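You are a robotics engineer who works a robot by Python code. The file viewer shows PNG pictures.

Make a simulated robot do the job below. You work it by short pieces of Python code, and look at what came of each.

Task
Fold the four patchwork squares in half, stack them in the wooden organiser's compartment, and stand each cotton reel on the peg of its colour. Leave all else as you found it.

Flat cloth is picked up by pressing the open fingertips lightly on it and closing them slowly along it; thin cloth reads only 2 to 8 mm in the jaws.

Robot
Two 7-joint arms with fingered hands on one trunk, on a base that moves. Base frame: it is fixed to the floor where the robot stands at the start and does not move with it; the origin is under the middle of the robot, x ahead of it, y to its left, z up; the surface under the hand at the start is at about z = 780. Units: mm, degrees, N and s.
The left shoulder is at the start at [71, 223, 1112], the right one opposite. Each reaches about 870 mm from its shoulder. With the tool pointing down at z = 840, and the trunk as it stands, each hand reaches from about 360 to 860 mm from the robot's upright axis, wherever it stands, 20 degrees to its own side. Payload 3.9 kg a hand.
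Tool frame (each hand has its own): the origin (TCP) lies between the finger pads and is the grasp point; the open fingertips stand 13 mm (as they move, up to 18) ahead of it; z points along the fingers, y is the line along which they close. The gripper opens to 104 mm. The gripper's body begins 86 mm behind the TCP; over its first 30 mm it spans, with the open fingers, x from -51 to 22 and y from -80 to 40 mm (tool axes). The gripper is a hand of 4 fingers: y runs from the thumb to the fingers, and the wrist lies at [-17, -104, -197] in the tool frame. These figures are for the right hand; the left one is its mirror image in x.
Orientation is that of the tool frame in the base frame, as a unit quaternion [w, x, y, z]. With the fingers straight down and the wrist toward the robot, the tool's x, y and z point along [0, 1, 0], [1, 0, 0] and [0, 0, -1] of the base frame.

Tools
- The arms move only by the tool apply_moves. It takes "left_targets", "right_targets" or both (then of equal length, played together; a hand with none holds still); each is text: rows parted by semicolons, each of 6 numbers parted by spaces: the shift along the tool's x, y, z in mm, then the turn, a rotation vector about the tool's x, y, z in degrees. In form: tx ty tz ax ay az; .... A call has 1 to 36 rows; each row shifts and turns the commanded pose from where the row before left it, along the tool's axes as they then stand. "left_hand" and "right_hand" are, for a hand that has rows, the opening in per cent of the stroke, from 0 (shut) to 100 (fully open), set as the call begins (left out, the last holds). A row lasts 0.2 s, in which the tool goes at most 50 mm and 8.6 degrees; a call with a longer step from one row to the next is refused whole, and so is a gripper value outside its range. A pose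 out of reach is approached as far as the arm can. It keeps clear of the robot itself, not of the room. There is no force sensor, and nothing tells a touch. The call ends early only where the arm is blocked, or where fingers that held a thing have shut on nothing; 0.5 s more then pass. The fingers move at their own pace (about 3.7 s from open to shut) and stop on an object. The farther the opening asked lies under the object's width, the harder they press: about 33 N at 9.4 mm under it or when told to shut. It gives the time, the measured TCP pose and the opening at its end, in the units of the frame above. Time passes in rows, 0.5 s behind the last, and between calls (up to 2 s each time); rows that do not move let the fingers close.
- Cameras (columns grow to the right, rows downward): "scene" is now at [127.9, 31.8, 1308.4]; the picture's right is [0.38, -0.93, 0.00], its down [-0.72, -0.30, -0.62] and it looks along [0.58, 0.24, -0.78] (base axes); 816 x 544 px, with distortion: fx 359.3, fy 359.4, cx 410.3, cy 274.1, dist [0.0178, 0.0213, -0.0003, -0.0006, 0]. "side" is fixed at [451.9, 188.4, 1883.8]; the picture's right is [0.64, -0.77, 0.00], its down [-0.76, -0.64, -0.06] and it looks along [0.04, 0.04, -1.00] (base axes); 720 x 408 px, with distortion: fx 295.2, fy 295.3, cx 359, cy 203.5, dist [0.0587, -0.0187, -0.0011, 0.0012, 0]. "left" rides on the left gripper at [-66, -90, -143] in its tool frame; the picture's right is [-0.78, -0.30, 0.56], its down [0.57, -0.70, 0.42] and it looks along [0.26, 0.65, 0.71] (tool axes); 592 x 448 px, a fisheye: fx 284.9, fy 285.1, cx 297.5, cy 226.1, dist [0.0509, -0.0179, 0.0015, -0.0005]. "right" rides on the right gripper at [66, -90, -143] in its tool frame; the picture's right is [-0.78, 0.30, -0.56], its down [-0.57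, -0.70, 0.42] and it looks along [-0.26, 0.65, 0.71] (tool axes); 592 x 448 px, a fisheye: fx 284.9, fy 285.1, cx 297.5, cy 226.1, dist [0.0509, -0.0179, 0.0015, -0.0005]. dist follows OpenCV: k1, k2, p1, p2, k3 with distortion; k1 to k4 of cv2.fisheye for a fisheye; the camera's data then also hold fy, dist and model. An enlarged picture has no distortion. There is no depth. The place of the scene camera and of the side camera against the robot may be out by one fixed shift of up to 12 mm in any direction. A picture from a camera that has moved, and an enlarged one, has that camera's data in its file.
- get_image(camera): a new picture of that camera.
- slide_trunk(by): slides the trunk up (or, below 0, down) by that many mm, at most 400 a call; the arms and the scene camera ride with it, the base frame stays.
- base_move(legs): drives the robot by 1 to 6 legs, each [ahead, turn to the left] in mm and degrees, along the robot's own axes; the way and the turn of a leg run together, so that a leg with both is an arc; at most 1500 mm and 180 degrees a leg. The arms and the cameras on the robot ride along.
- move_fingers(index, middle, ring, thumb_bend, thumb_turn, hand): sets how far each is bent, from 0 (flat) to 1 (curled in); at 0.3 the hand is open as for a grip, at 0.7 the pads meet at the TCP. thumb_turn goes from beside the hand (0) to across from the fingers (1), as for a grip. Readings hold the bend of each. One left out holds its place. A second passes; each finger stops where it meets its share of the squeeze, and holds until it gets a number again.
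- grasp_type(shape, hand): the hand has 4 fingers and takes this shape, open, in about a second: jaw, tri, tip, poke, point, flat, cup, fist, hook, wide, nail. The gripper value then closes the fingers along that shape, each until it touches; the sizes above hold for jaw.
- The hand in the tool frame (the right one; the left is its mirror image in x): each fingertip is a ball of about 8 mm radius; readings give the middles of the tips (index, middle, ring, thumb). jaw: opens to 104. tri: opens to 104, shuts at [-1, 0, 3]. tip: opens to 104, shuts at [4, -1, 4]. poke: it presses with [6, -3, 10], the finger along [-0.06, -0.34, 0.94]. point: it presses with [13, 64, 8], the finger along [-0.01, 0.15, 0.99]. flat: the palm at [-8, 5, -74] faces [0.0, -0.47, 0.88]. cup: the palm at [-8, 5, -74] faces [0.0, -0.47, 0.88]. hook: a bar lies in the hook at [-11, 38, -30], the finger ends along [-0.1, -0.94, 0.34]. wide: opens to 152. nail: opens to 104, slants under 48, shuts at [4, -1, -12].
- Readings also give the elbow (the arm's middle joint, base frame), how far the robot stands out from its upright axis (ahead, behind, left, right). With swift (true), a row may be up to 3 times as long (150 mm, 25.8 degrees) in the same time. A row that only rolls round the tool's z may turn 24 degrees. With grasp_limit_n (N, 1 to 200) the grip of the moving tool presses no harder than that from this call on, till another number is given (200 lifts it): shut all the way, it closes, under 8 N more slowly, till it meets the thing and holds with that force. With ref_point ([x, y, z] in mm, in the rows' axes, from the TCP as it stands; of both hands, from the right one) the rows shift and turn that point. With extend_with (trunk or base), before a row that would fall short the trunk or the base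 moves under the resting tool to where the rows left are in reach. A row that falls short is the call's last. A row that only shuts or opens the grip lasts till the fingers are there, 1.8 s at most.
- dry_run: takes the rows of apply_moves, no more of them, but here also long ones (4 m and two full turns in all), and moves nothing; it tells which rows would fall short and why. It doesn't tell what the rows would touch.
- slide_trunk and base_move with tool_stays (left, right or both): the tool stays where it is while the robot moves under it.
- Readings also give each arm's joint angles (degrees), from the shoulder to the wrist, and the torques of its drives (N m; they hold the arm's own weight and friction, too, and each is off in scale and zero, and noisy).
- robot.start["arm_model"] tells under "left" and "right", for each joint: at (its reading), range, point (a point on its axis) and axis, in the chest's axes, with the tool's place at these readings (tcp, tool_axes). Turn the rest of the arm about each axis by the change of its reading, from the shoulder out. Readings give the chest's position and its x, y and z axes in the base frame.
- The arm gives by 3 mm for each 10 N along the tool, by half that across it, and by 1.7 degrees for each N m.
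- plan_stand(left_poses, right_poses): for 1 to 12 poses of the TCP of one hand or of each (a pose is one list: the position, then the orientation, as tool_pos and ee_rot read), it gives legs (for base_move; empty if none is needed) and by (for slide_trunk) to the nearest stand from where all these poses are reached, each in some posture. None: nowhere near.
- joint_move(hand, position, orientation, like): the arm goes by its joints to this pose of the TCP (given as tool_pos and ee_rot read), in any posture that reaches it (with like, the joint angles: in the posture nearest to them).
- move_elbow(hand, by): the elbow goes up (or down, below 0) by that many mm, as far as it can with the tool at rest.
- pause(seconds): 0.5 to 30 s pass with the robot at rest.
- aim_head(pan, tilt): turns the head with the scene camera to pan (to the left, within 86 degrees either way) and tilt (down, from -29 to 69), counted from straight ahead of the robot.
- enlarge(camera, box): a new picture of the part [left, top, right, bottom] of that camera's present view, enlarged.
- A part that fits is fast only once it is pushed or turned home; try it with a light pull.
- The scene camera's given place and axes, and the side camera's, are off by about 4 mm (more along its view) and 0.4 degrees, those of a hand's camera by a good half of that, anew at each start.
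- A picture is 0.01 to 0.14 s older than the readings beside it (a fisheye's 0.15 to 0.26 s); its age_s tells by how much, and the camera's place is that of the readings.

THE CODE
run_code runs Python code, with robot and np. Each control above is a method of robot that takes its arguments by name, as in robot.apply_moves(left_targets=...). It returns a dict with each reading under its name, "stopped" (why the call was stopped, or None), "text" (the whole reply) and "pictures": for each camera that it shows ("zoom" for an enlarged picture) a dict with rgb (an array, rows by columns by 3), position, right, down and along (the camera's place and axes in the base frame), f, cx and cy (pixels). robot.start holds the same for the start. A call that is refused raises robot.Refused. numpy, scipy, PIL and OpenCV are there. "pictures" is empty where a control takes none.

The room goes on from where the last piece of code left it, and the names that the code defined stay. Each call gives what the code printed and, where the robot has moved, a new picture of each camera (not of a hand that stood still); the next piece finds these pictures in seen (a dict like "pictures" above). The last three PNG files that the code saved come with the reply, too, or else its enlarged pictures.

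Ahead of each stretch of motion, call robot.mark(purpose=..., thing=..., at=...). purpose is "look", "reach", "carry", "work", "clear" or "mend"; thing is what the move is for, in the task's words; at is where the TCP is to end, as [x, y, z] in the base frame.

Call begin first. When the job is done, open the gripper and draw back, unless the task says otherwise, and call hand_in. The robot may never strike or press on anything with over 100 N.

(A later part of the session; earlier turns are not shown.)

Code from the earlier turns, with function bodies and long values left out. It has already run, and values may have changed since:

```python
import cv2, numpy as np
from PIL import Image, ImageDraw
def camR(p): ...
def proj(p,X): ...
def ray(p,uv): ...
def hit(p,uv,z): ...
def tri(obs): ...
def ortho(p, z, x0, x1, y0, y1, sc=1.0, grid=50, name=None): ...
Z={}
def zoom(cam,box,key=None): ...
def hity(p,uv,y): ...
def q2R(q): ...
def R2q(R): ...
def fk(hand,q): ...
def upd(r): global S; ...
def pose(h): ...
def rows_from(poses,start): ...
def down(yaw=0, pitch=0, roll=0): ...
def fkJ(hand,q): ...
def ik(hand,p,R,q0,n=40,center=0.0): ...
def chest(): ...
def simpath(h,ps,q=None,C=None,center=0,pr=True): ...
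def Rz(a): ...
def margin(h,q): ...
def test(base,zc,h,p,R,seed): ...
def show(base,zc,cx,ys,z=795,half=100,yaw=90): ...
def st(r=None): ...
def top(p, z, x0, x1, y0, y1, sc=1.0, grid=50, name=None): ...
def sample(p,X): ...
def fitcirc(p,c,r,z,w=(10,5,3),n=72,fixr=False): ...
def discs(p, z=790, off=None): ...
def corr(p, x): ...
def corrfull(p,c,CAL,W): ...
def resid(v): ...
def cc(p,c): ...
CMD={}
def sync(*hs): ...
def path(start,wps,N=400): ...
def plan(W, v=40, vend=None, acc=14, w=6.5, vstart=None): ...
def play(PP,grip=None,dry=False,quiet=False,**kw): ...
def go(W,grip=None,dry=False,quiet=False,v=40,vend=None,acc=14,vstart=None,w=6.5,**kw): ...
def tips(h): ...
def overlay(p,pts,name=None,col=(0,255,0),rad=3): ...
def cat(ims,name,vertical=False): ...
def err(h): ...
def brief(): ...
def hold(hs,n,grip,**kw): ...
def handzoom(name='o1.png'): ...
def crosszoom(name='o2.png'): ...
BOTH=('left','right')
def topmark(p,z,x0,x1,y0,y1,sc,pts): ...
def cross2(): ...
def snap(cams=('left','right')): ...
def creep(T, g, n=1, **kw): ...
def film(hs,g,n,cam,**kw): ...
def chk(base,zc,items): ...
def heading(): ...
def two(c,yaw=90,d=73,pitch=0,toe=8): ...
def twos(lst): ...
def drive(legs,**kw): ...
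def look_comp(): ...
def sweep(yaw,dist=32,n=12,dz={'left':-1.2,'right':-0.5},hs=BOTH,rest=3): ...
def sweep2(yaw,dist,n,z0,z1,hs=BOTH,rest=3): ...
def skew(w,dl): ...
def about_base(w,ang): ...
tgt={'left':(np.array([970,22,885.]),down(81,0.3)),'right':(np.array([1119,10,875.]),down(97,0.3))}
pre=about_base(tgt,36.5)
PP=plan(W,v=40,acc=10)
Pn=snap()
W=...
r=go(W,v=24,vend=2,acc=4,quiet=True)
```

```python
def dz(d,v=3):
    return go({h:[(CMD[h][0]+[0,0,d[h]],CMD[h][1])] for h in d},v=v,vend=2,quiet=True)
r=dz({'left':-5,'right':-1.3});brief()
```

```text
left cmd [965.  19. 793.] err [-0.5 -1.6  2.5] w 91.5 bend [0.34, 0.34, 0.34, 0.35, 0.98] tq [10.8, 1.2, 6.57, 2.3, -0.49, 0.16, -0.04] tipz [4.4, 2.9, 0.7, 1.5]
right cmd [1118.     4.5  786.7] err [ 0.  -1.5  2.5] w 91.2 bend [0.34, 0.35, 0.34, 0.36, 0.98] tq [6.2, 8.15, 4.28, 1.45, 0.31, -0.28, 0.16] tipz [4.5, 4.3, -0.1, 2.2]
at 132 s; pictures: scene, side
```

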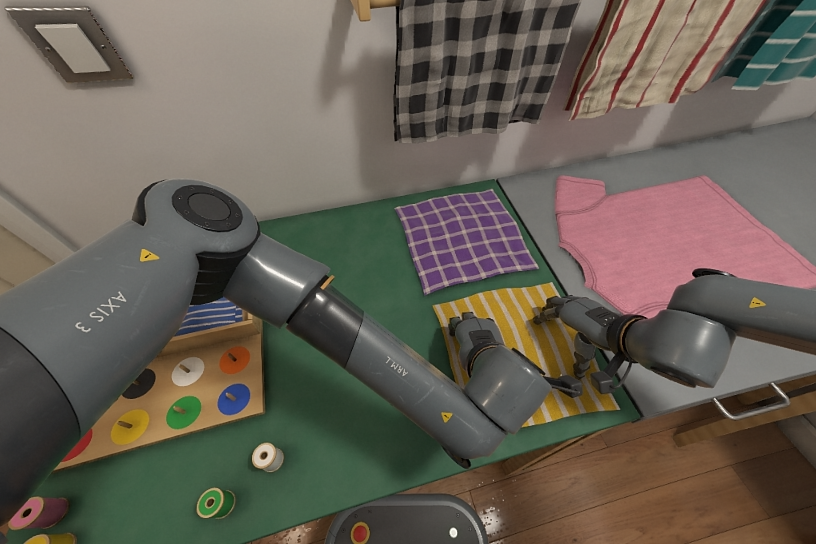

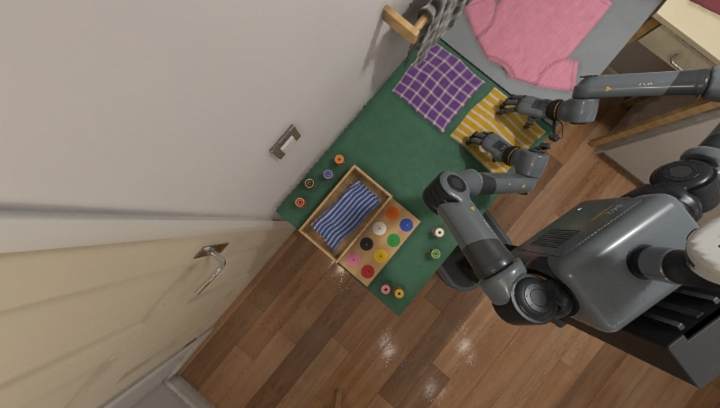

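```python
robot.mark(purpose='work',thing='yellow patchwork square, pinch its middle line',at=[1120,43,790])
r=sweep2(87,38,16,{'left':0.5,'right':0},{'left':4.5,'right':4});brief()
handzoom('o2.png');crosszoom('o3.png')
Pn=snap();cat([top(cc(Pn[c],c),781,890,1200,-110,180,1.9) for c in BOTH],'o1.png')
```

```text
left cmd [967.   56.9 797.5] err [-0.4 -0.1 -0.4] w 13.1 bend [0.71, 0.71, 0.72, 0.6, 1.0] tq [13.13, 1.76, 7.63, 1.85, -1.12, -0.32, -0.02] tipz [3.3, 3.6, 1.5, 3.1]
right cmd [1120.    42.4  790.7] err [-0.4 -1.2  0.5] w 36.5 bend [0.71, 0.71, 0.72, 0.42, 0.99] tq [9.42, 9.33, 6.31, 0.99, 0.43, -0.58, 0.07] tipz [2.5, 3.5, -0.1, 3.1]
at 137 s; pictures: scene, right, left, side, o2.png, o3.png, o1.png
```

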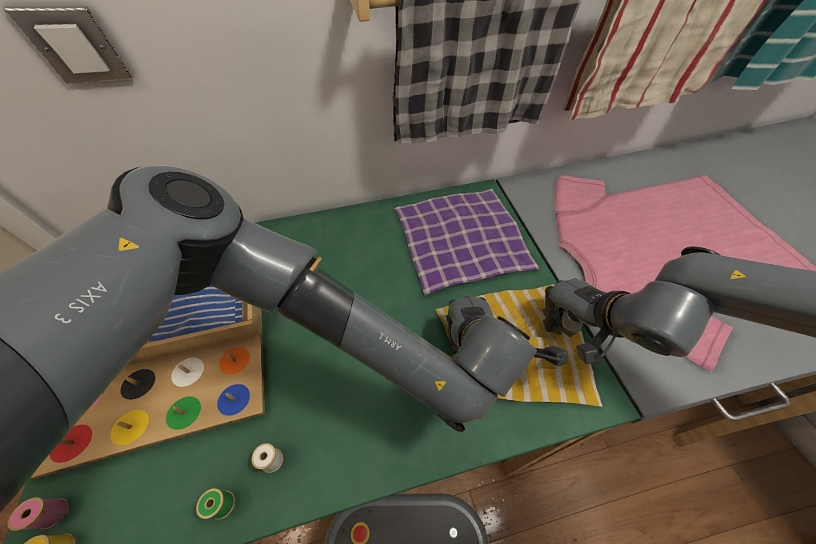

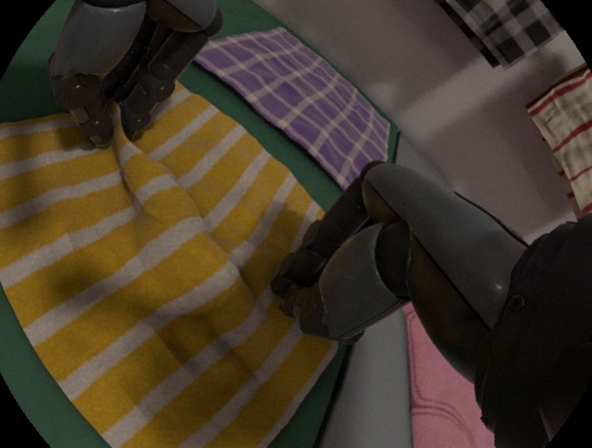

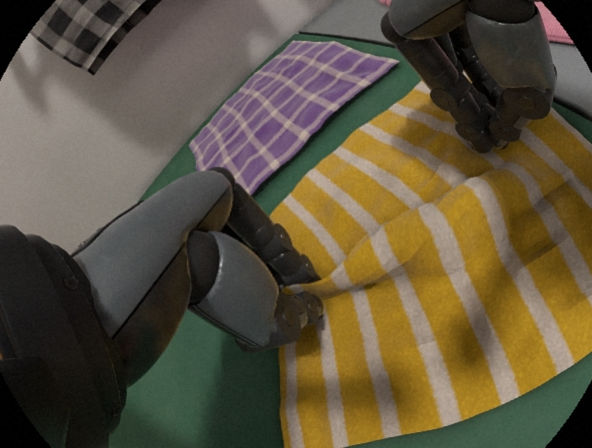

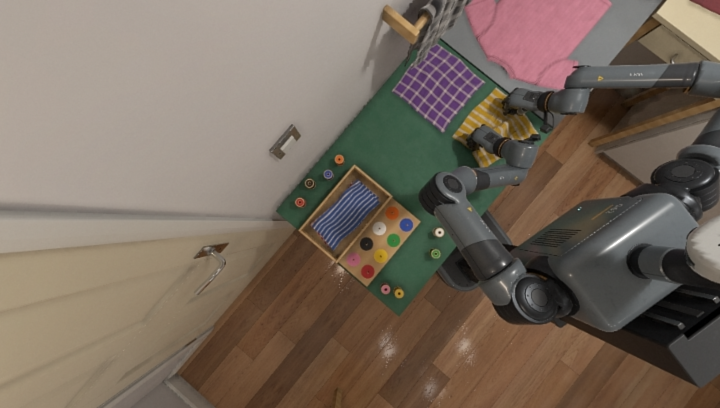

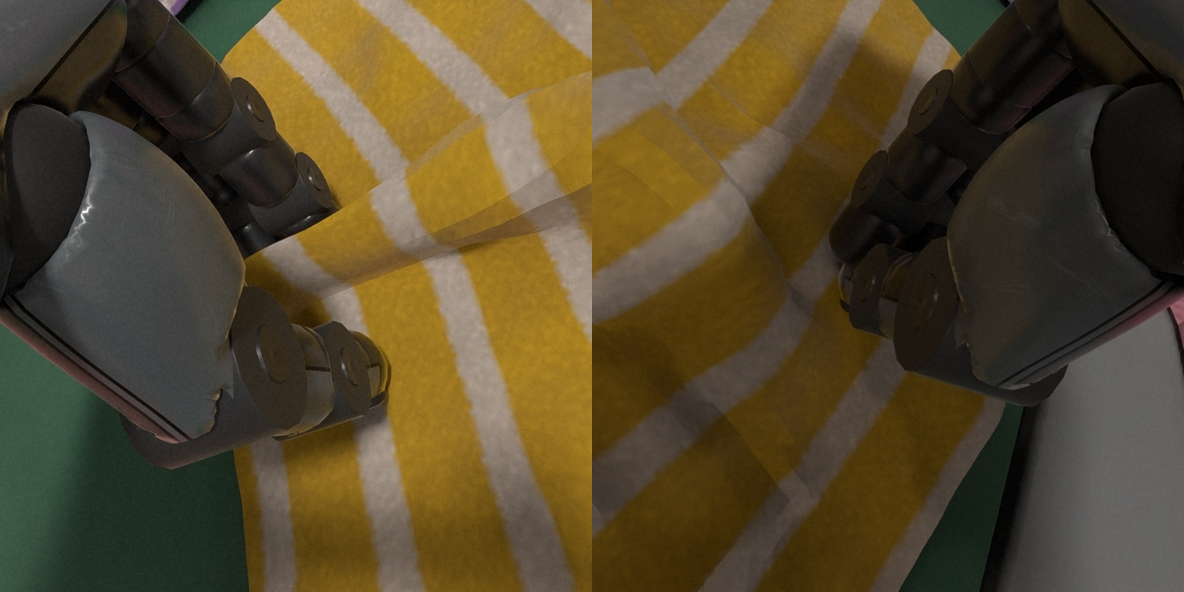

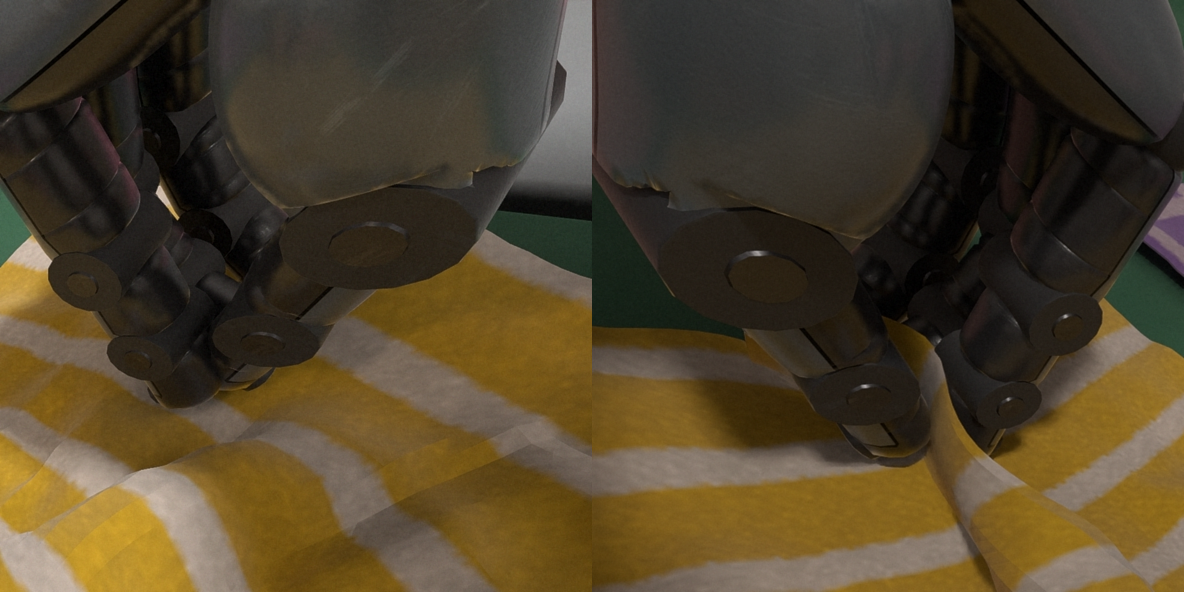

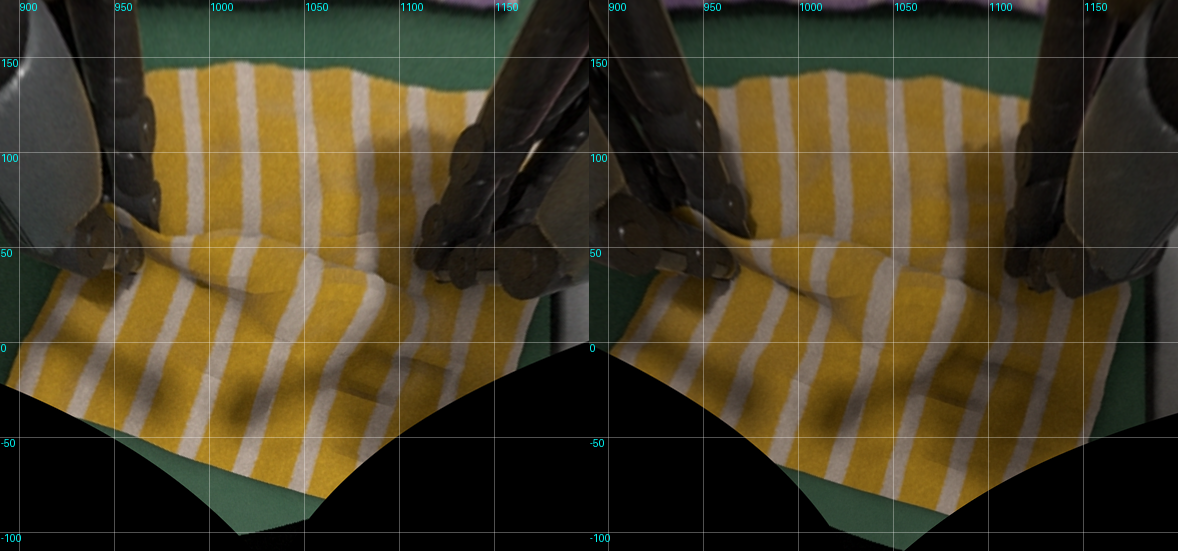

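```python
robot.mark(purpose='mend',thing='yellow patchwork square, right pinch again',at=[1118,30,790])
pl,Rl=CMD['left'];pr,Rr_=CMD['right']
zl=[0,1,2,4,7,11,15,19,23,27,30,32,33,33];zr=[5,12,19,25,29,31,32,32,32,32,32,32,32,32]
PP={'left':[(pl+[0,-z*0.2,z],Rl) for z in zl],'right':[(pr+[-2*min(1,k/8),-12*min(1,max(0,k-2)/8),z],down(92,-0.3) if k>5 else Rr_) for k,z in enumerate(zr)]}
r=play(PP,grip={'right':66},quiet=True);brief()
Pn=snap();cat([top(cc(Pn[c],c),781,890,1200,-110,180,1.9) for c in BOTH],'o1.png')
a=zoom('side',[430,75,560,190]);top(cc(a,'side'),781,890,1200,-130,180,2.4,name='o2.png')
```

```text
left cmd [967.   50.3 830.5] err [-0.2 -0.6 -0.9] w 0.0 bend [0.71, 0.73, 0.72, 0.62, 1.0] tq [13.54, 3.01, 8.19, 1.79, -1.17, -0.43, -0.02] tipz [3.0, 2.7, 1.5, 0.7]
right cmd [1118.    30.4  822.7] err [-0.5 -0.9 -0.1] w 67.2 bend [0.44, 0.44, 0.44, 0.45, 0.99] tq [9.12, 8.59, 6.45, 1.12, 0.52, -0.56, 0.05] tipz [4.1, 4.6, 0.5, 2.6]
at 140 s; pictures: scene, right, left, side, o1.png, o2.png
```

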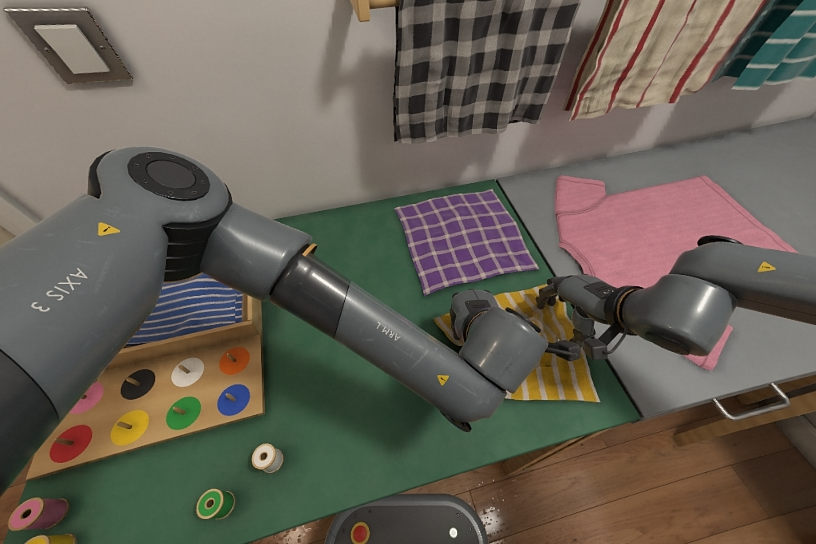

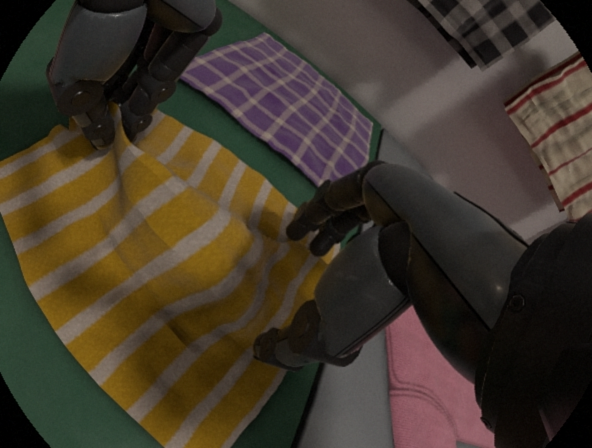

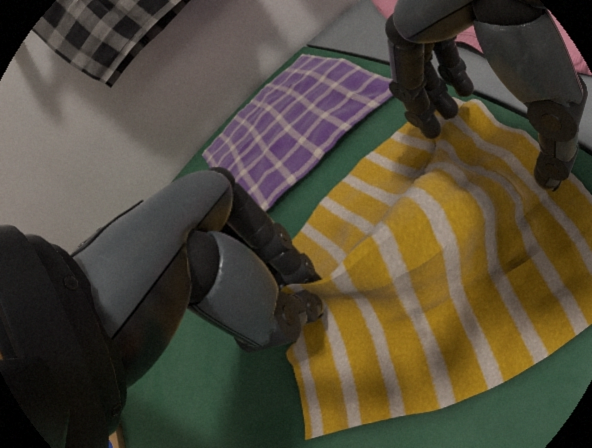

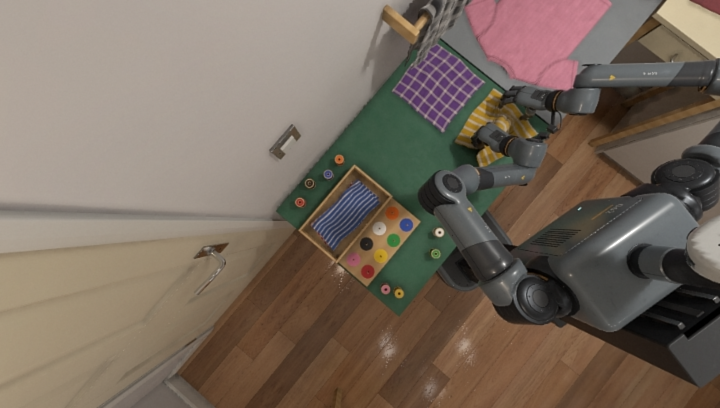

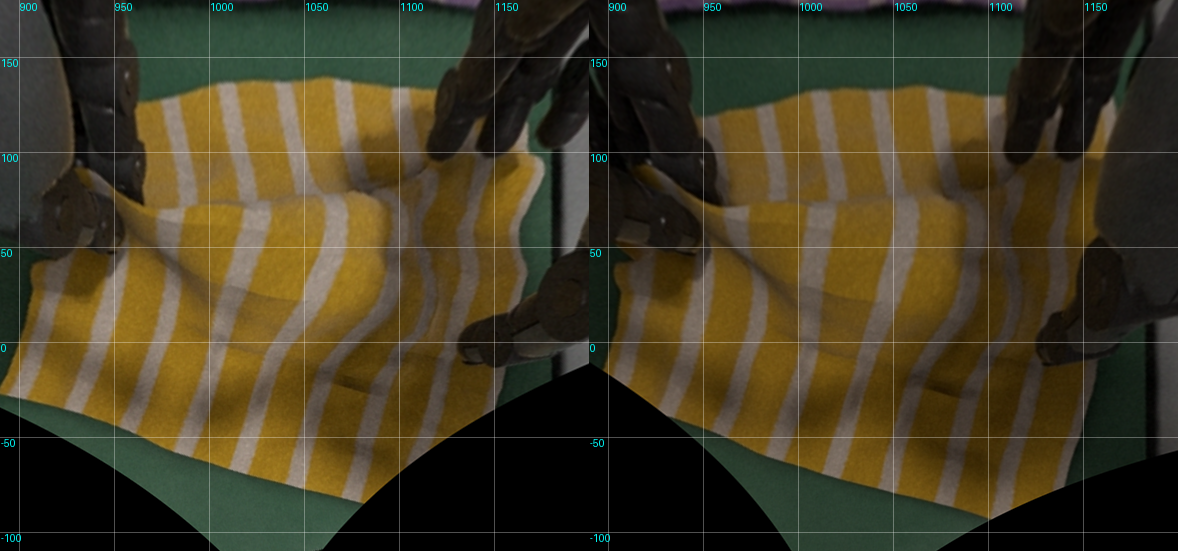

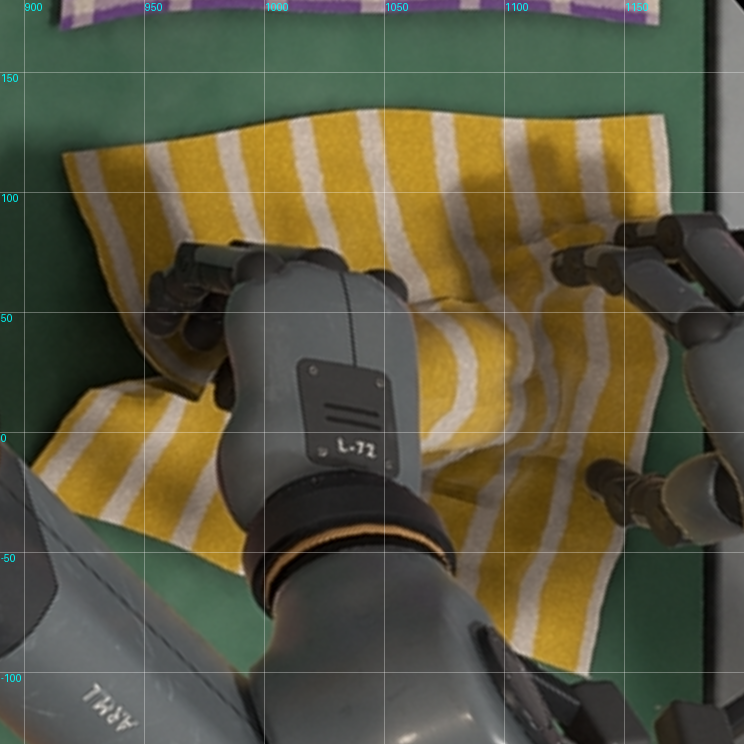

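```python
r=go({'right':[([1118,25,788],down(92,-0.3))]},v=10,vend=2,acc=3,quiet=True);brief()
handzoom('o1.png')
r=sweep2(85,26,12,{'right':0},{'right':2.5},hs=['right']);brief()
handzoom('o2.png')
Pn=snap();cat([top(cc(Pn[c],c),781,890,1200,-110,180,1.9) for c in BOTH],'o3.png')
```

```text
left cmd [967.   50.3 830.5] err [-0.6 -0.8 -0.6] w 0.0 bend [0.71, 0.73, 0.72, 0.62, 1.0] tq [12.93, 2.19, 8.24, 1.44, -1.3, -0.37, 0.0] tipz [3.0, 2.7, 1.5, 0.7]
right cmd [1118.   25.  788.] err [-0.5 -0.4  1.7] w 66.9 bend [0.44, 0.44, 0.44, 0.45, 0.99] tq [6.71, 8.77, 4.94, 2.02, 0.4, -0.19, 0.09] tipz [4.1, 4.6, 0.5, 2.6]
left cmd [967.   50.3 830.5] err [-0.3 -0.6 -0.8] w 0.0 bend [0.71, 0.73, 0.72, 0.62, 1.0] tq [13.07, 2.44, 8.34, 1.45, -1.29, -0.4, -0.03] tipz [3.0, 2.7, 1.5, 0.7]
right cmd [1120.3   50.9  790.5] err [-0.2 -1.9  0.2] w 0.0 bend [0.7, 0.71, 0.72, 0.7, 1.0] tq [9.06, 9.27, 6.96, 1.19, 0.27, -0.56, 0.03] tipz [3.6, 3.2, 0.8, 3.3]
at 146 s; pictures: scene, right, side, o1.png, o2.png, o3.png
```

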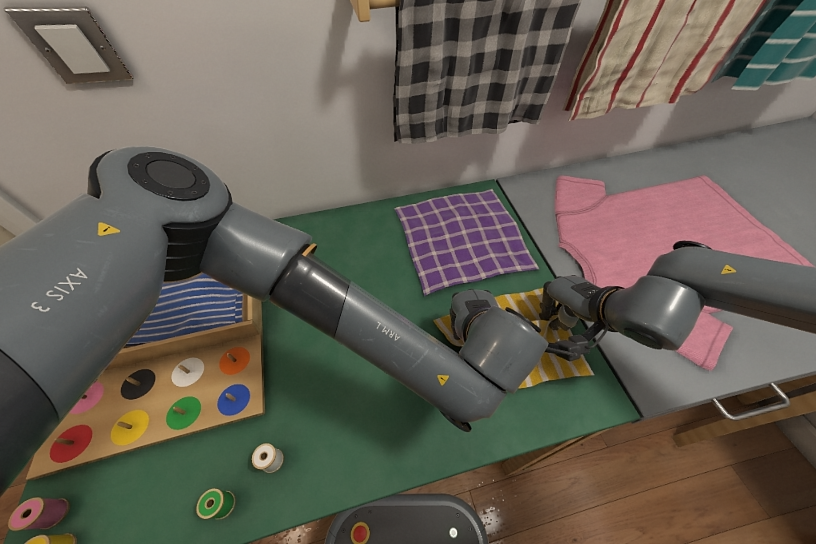

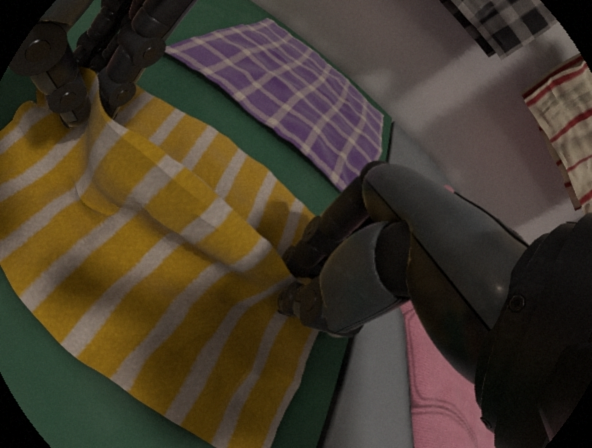

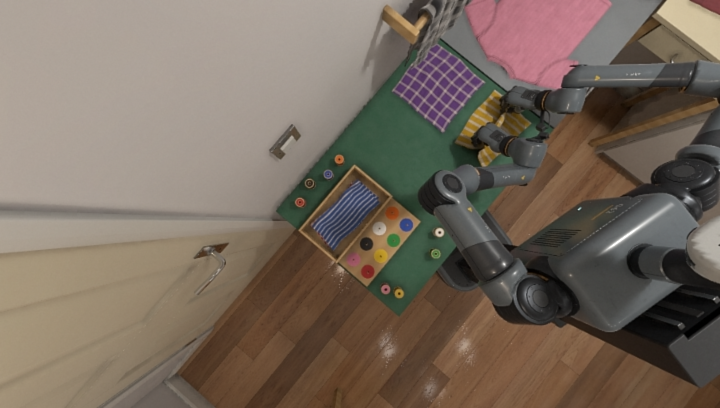

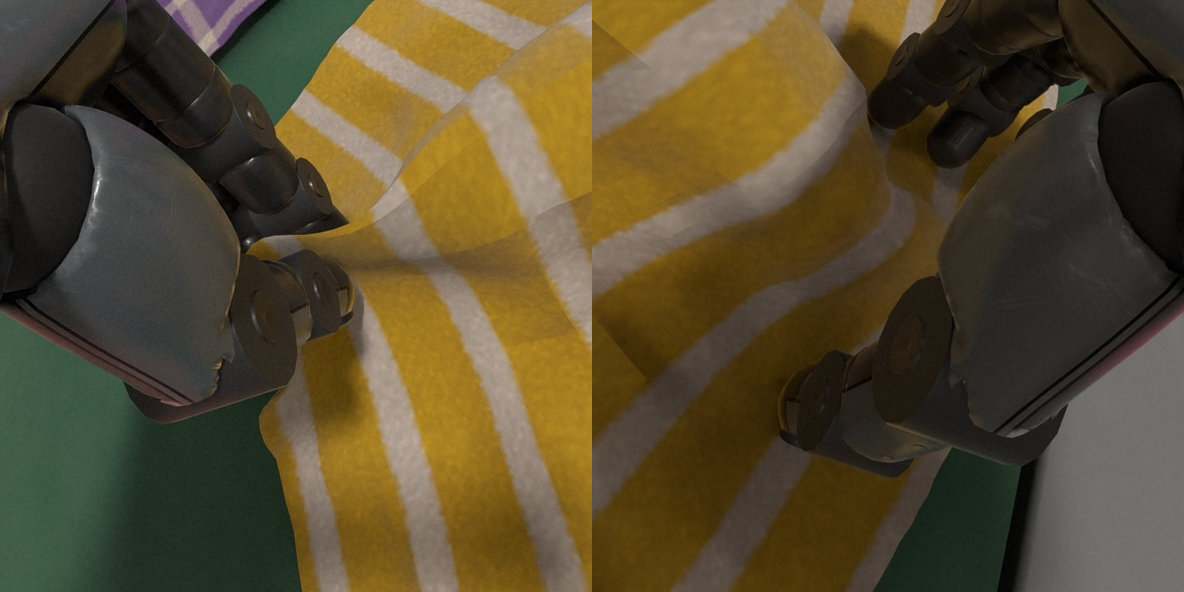

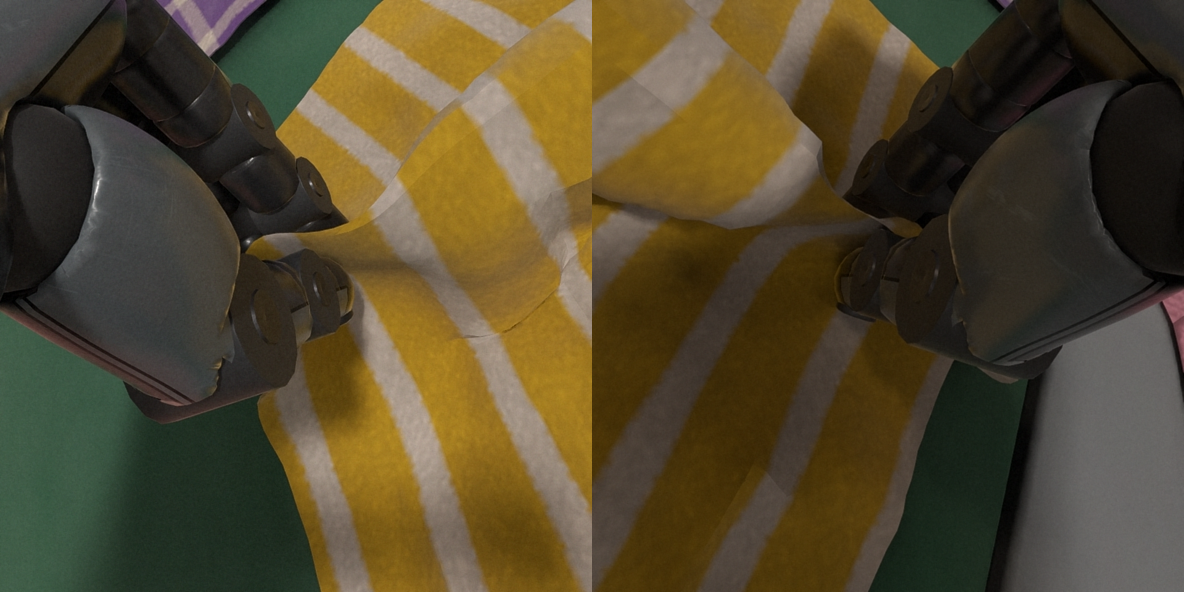

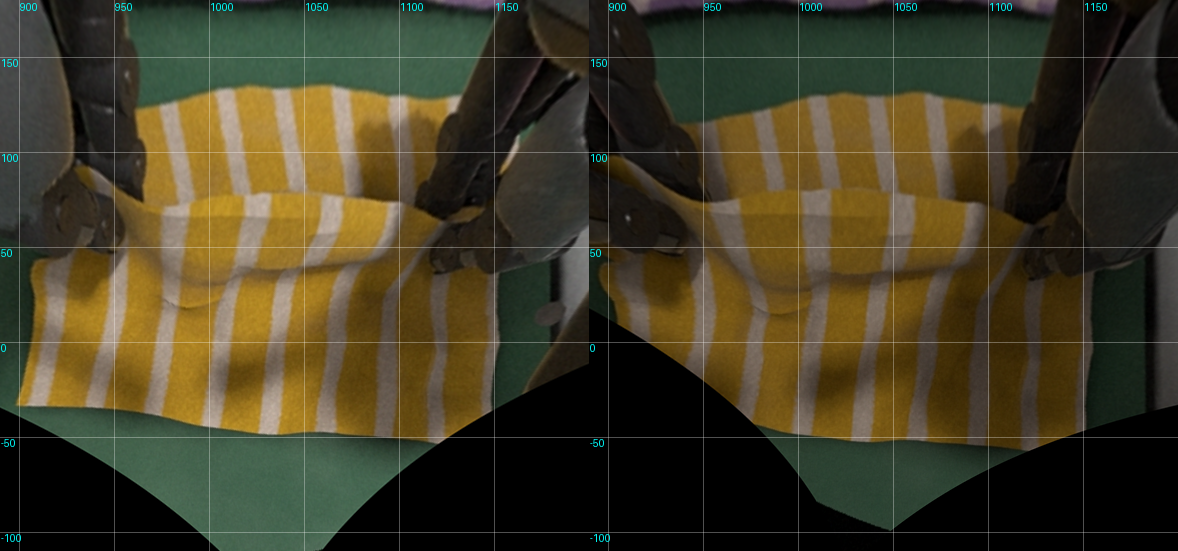

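```python
robot.mark(purpose='work',thing='yellow patchwork square, lift by the middle line so that it folds in half',at=[1108,80,940])
W={'left':[([966,53,850],down(80,0.5)),([953,86,947],down(81))],'right':[([1120,53,838],down(93,0)),([1108,82,940],down(95))]}
r=go(W,v=20,acc=5,vstart=4,quiet=True);brief()
a=zoom('scene',[440,240,620,400]);Image.fromarray(a['rgb']).save('o2.png')
a=zoom('side',[440,80,560,180]);Image.fromarray(a['rgb']).save('o1.png')
```

```text
left cmd [953.  86. 947.] err [-0.6 -0.5 -0.1] w 0.0 bend [0.71, 0.73, 0.72, 0.63, 1.0] tq [14.11, 3.63, 8.68, 0.27, -1.36, -0.33, 0.05] tipz [3.0, 2.7, 1.5, 0.7]
right cmd [1108.   82.  940.] err [-0.2 -1.6  0.1] w 0.0 bend [0.71, 0.71, 0.72, 0.69, 1.0] tq [10.51, 8.64, 7.48, -0.33, 0.77, -0.58, 0.03] tipz [3.6, 4.4, 0.8, 1.7]
at 149 s; pictures: scene, right, left, side, o2.png, o1.png
```

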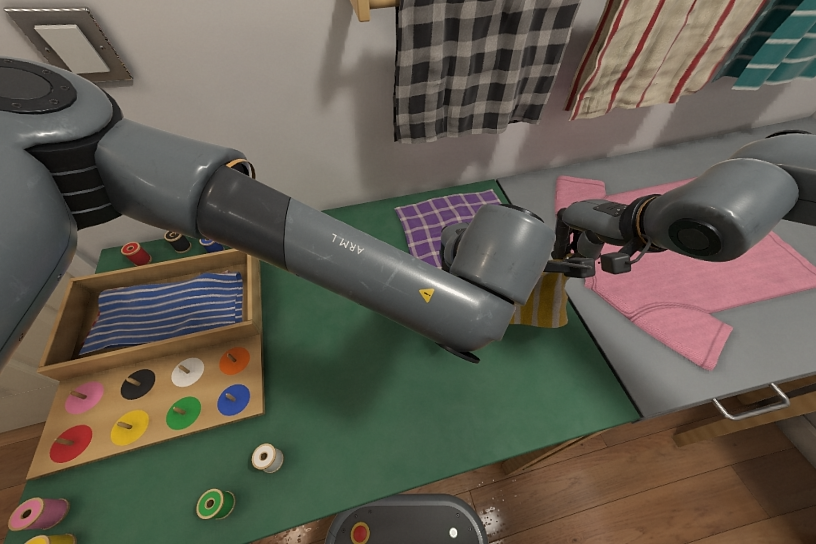

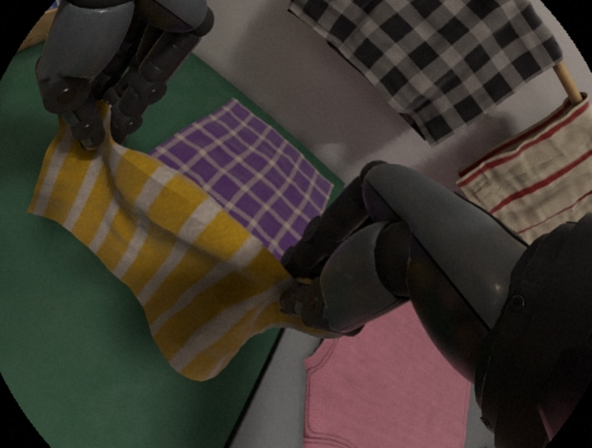

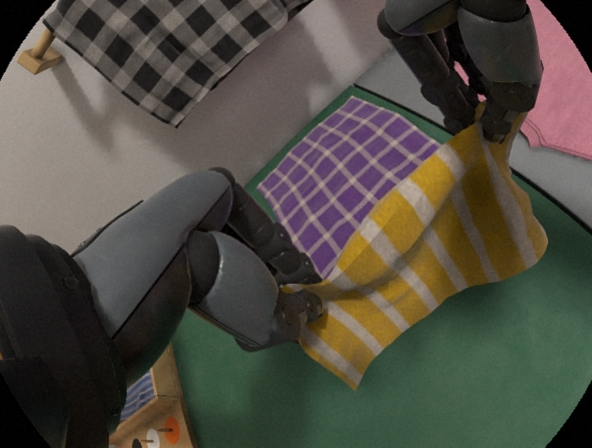

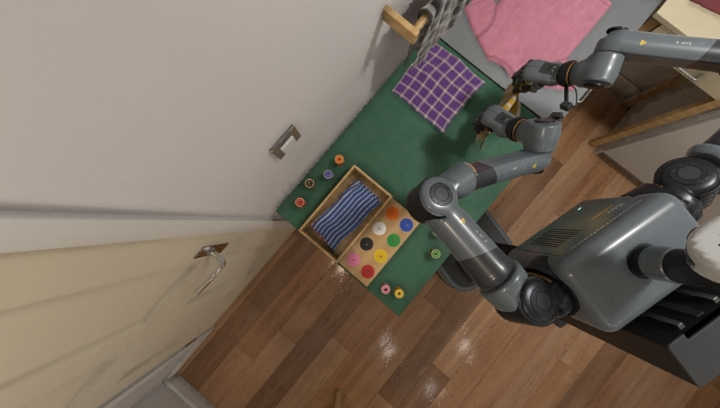

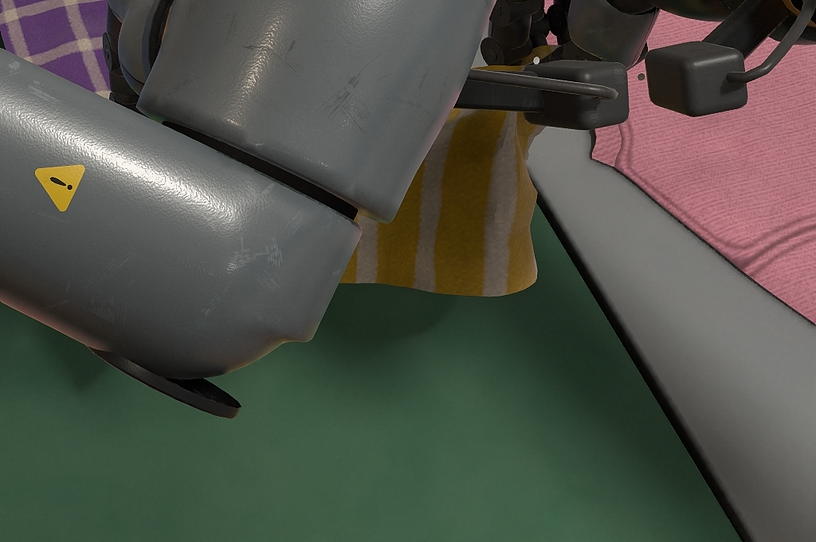

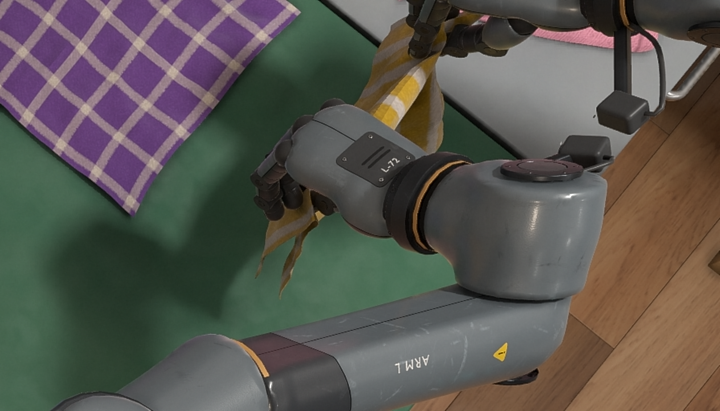

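```python
zl=zoom('left',[290,90,570,400]);zr=zoom('right',[20,110,330,400])
cat([Image.fromarray(z['rgb']) for z in(zl,zr)],'o1.png')
a=cc(zl,'left');b=cc(zr,'right');print(a['position'],b['position'])
# epipolar-rectified view: project both on the vertical plane through the grips
def vert(p,y,x0,x1,z0,z1,sc):
    W=int((x1-x0)*sc);H=int((z1-z0)*sc);rr,c_=np.mgrid[0:H,0:W]
    X=np.c_[(x0+c_/sc).ravel(),np.full(H*W,y),(z1-rr/sc).ravel()]
    uv=proj(p,X).astype(np.float32).reshape(H,W,2)
    im=Image.fromarray(cv2.remap(np.ascontiguousarray(p['rgb']),uv[...,0],uv[...,1],cv2.INTER_CUBIC));d=ImageDraw.Draw(im,'RGBA')
    for x in np.arange(np.ceil(x0/25)*25,x1,25):d.line([(x-x0)*sc,0,(x-x0)*sc,H],fill=(255,255,255,60));d.text(((x-x0)*sc,0),str(int(x)),fill=(0,255,255))
    for z in np.arange(np.ceil(z0/25)*25,z1,25):d.line([0,(z1-z)*sc,W,(z1-z)*sc],fill=(255,255,255,60));d.text((0,(z1-z)*sc),str(int(z)),fill=(0,255,255))
    return im
Pn=snap()
cat([vert(cc(Pn[c],c),78,870,1190,660,1000,1.9) for c in BOTH],'o2.png')
```

```text
[1003.   -12.8 1089. ] [1048.7  -15.9 1085.3]
at 149 s; pictures: o1.png, o2.png
```

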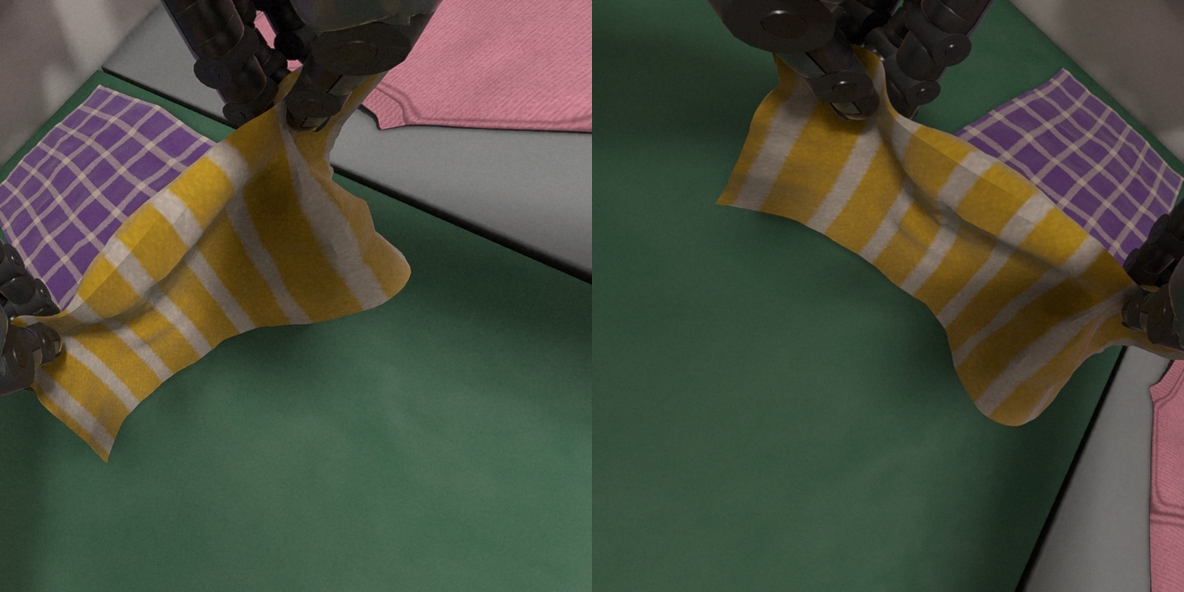

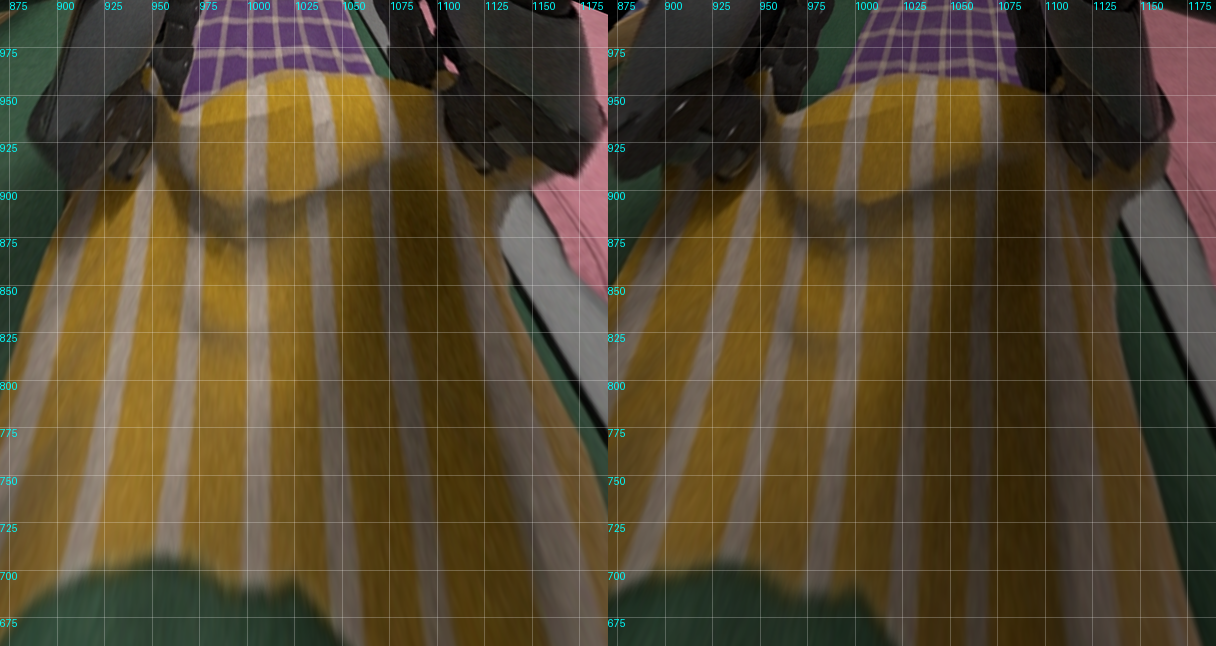

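```python
Lb=[(112,448),(135,408),(167,377),(205,350),(248,330),(300,323),(375,303)];Rb=[(150,208),(222,228),(275,260),(315,290),(345,318),(364,362),(392,408)]
for i,(u,w) in enumerate(zip(Lb,Rb)):print(i+1,tri([(a,u),(b,w)]))
print('crest4',tri([(a,(110,243)),(b,(385,160))]),'crest5',tri([(a,(162,195)),(b,(448,200))]),'crest6',tri([(a,(221,148)),(b,(500,243))]))
print(tips('left'),tips('right'))
sd=cc(zoom('side',[440,70,560,170]),'side');Image.fromarray(sd['rgb']).save('o1.png')
```

```text
1 (array([911.1,  34.3, 831.9]), array([0.5, 0.5]))
2 (array([940.7,  45.8, 830.8]), array([0.1, 0.1]))
3 (array([970.9,  51.1, 818.2]), array([0.9, 0.9]))
4 (array([1004.3,   47.1,  828.6]), array([1.2, 1.2]))
5 (array([1031.7,   38.3,  845.2]), array([0.3, 0.3]))
6 (array([1058.6,   27.6,  825.6]), array([0.7, 0.7]))
7 (array([1088.9,   12.3,  839.7]), array([0.4, 0.4]))
crest4 (array([1005.8,   75.4,  956.9]), array([2.4, 2.4])) crest5 (array([1037.2,   77.3,  957.8]), array([0.9, 0.9])) crest6 (array([1068.8,   76.9,  956.2]), array([0.2, 0.2]))
[[959.3  85.1 943.9]
 [941.6  85.5 944.2]
 [923.9  89.5 945.4]
 [950.   71.4 946.2]] [[1100.3   81.3  936.5]
 [1118.6   85.1  935.8]
 [1136.5   82.8  939.5]
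 [1112.3   71.6  938.4]]
at 149 s; pictures: o1.png
```

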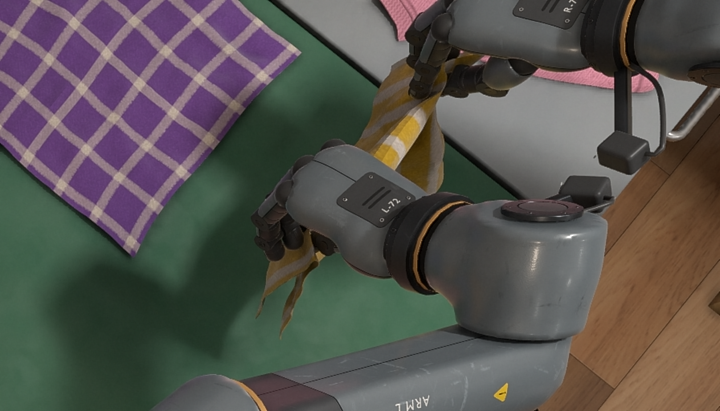

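```python
robot.mark(purpose='carry',thing='folded yellow square, onto the stack in the compartment',at=[528,290,820])
r=drive([[0,36.5]])
LOFF=np.array([4,0,8.])
W=twos([two([620,150,955],yaw=108,d=78),two([495,125,950],yaw=93,d=78.5),two([452,160,928],d=78.5),two([451,207,895],d=78.5),two([451,246,862],d=78.5)])
PP=plan(W,v=30,acc=5,w=4);play(PP,dry=True)
for h in BOTH: simpath(h,PP[h][::5]+PP[h][-1:])
print(max(np.linalg.norm(a_[0]-b_[0]) for a_,b_ in zip(PP['left'],PP['right'])),min(np.linalg.norm(a_[0]-b_[0]) for a_,b_ in zip(PP['left'],PP['right'])))
```

```text
t 151.7 stopped None base [745.3, -323.1, 111.3] chest [744.1, -325.8, 1202.5]
  left [668.4, 128.9, 946.7] z [0.0, -0.0, -1.0] yaw 117.2 w 0.0 elb [373.0, -65.2, 1227.8] q [89.6, 29.4, -93.5, 120.5, 49.1, -88.7, 121.1]
  right [796.5, 216.6, 939.6] z [0.0, 0.01, -1.0] yaw 131.2 w 0.0 elb [1156.9, -7.0, 1260.2] q [48.3, 99.2, -62.0, 119.9, -102.3, 35.8, -156.1]
rows 18 every row is in reach
left fingertips at the last pose, as now bent (base frame): [[378.0, 248.0, 867.0], [360.0, 249.0, 868.0], [343.0, 253.0, 869.0], [370.0, 236.0, 869.0]]
right fingertips at the last pose, as now bent (base frame): [[523.0, 245.0, 858.0], [541.0, 251.0, 857.0], [559.0, 248.0, 861.0], [537.0, 237.0, 860.0]]
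[658.4 129.7 949. ] q [ 89.5  31.9 -93.8 121.9  48.4 -87.1 119.2] e 0.0 elb [ 362.3  -71.  1230.8] wr [ 688.6   28.6 1145.8]
[541.4 129.6 963. ] q [ 87.4  59.6 -97.6 131.9  41.7 -64.9  95.2] e 0.0 elb [ 265.2 -167.8 1258.7] wr [ 542.4   23.8 1159.6]
[395.1 132.6 953. ] q [  87.1   80.6 -104.1  125.7   52.6  -34.9   57.2] e 0.0 elb [ 229.5 -266.2 1279.3] wr [ 367.2   30.5 1149.6]
[371.  233.4 884.5] q [  84.1   59.4 -106.4   96.8   62.2  -24.9   47.2] e 0.0 elb [ 260.6 -171.8 1240.6] wr [ 339.8  132.3 1081.2]
[371.  249.7 870. ] q [  83.2   55.3 -106.7   91.4   64.2  -23.5   45.4] e 0.0 elb [ 270.4 -155.7 1230.2] wr [ 339.8  148.6 1066.6]
[787.4 214.2 941.5] q [  49.2   97.6  -61.4  120.7 -105.6   38.2 -151.3] e 0.0 elb [1153.7   -1.3 1256.7] wr [ 867.1  143.7 1137.7]
[691.5 173.  955. ] q [  57.6   76.1  -58.2  126.  -126.3   68.6 -114.8] e 0.0 elb [1090.5   69.5 1206.2] wr [ 751.9   86.1 1151.5]
[553.8 135.2 945. ] q [  67.3   39.7  -63.2  109.2 -139.1   95.4  -92.6] e 0.0 elb [ 921.5  121.  1149.9] wr [ 588.3   35.2 1141.4]
[529.5 229.7 876.5] q [  65.    34.2  -65.7   86.8 -143.7   80.5 -100.3] e 0.0 elb [ 900.6  114.4 1127.1] wr [ 560.7  128.5 1073. ]
[529.5 246.  862. ] q [  64.4   33.3  -66.    82.7 -144.2   77.3 -101.9] e 0.0 elb [ 897.7  112.7 1122.3] wr [ 560.7  144.9 1058.5]
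158.95897583942255 153.66931878146883
at 152 s; pictures: scene, right, left, side
```

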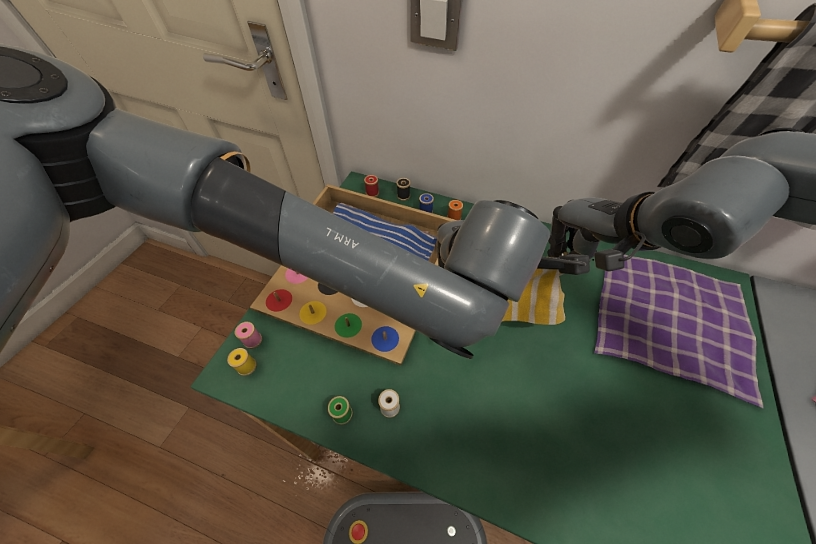

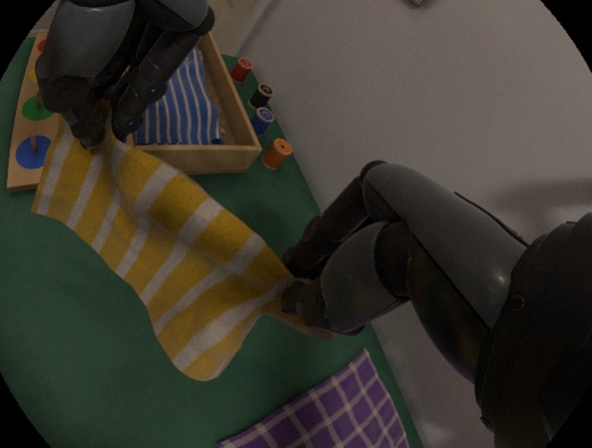

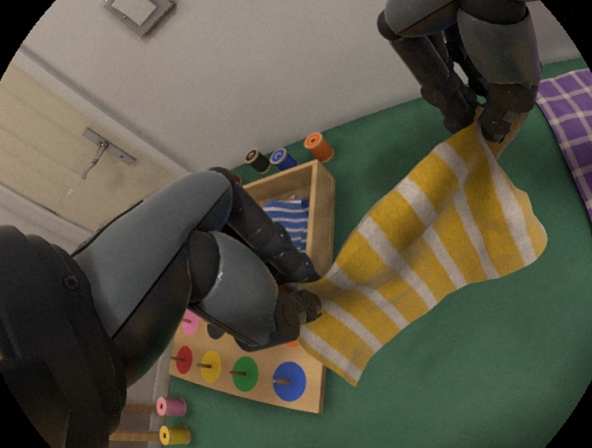

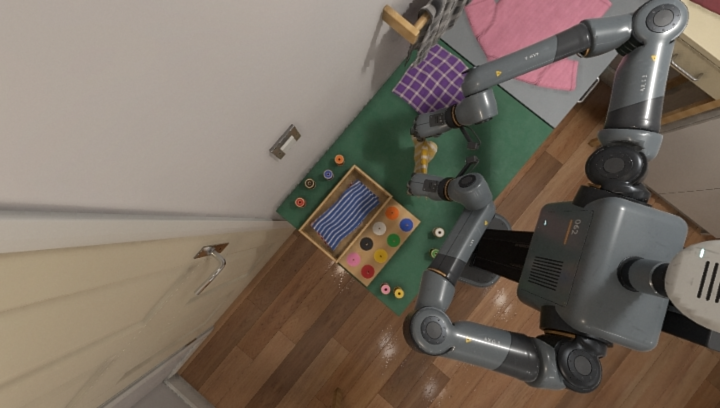

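```python
W=twos([two([620,150,958],yaw=108,d=78),two([495,125,955],yaw=93,d=78.5),two([451,165,934],d=78.5),two([450,212,900],d=78.5),two([450,250,862],d=78.5)])
r=go(W,v=30,acc=5,w=4,quiet=True);brief()
a=look_comp()
b=zoom('scene',[280,170,470,310]);Image.fromarray(b['rgb']).save('o2.png')
```

```text
left cmd [370.  253.7 870. ] err [ 0.7 -0.7  0.6] w 0.0 bend [0.71, 0.73, 0.72, 0.63, 1.0] tq [17.38, 7.39, 8.16, -2.11, -1.03, 0.14, -0.07] tipz [3.0, 2.7, 1.5, 0.6]
right cmd [528.5 250.  862. ] err [ 0.1 -2.6  0.2] w 0.0 bend [0.71, 0.7, 0.72, 0.7, 1.0] tq [16.54, 5.21, 8.06, 1.88, -0.07, 0.14, -0.09] tipz [3.6, 5.2, 0.8, 1.3]
at 156 s; pictures: scene, right, left, side, o1.png, o2.png
```

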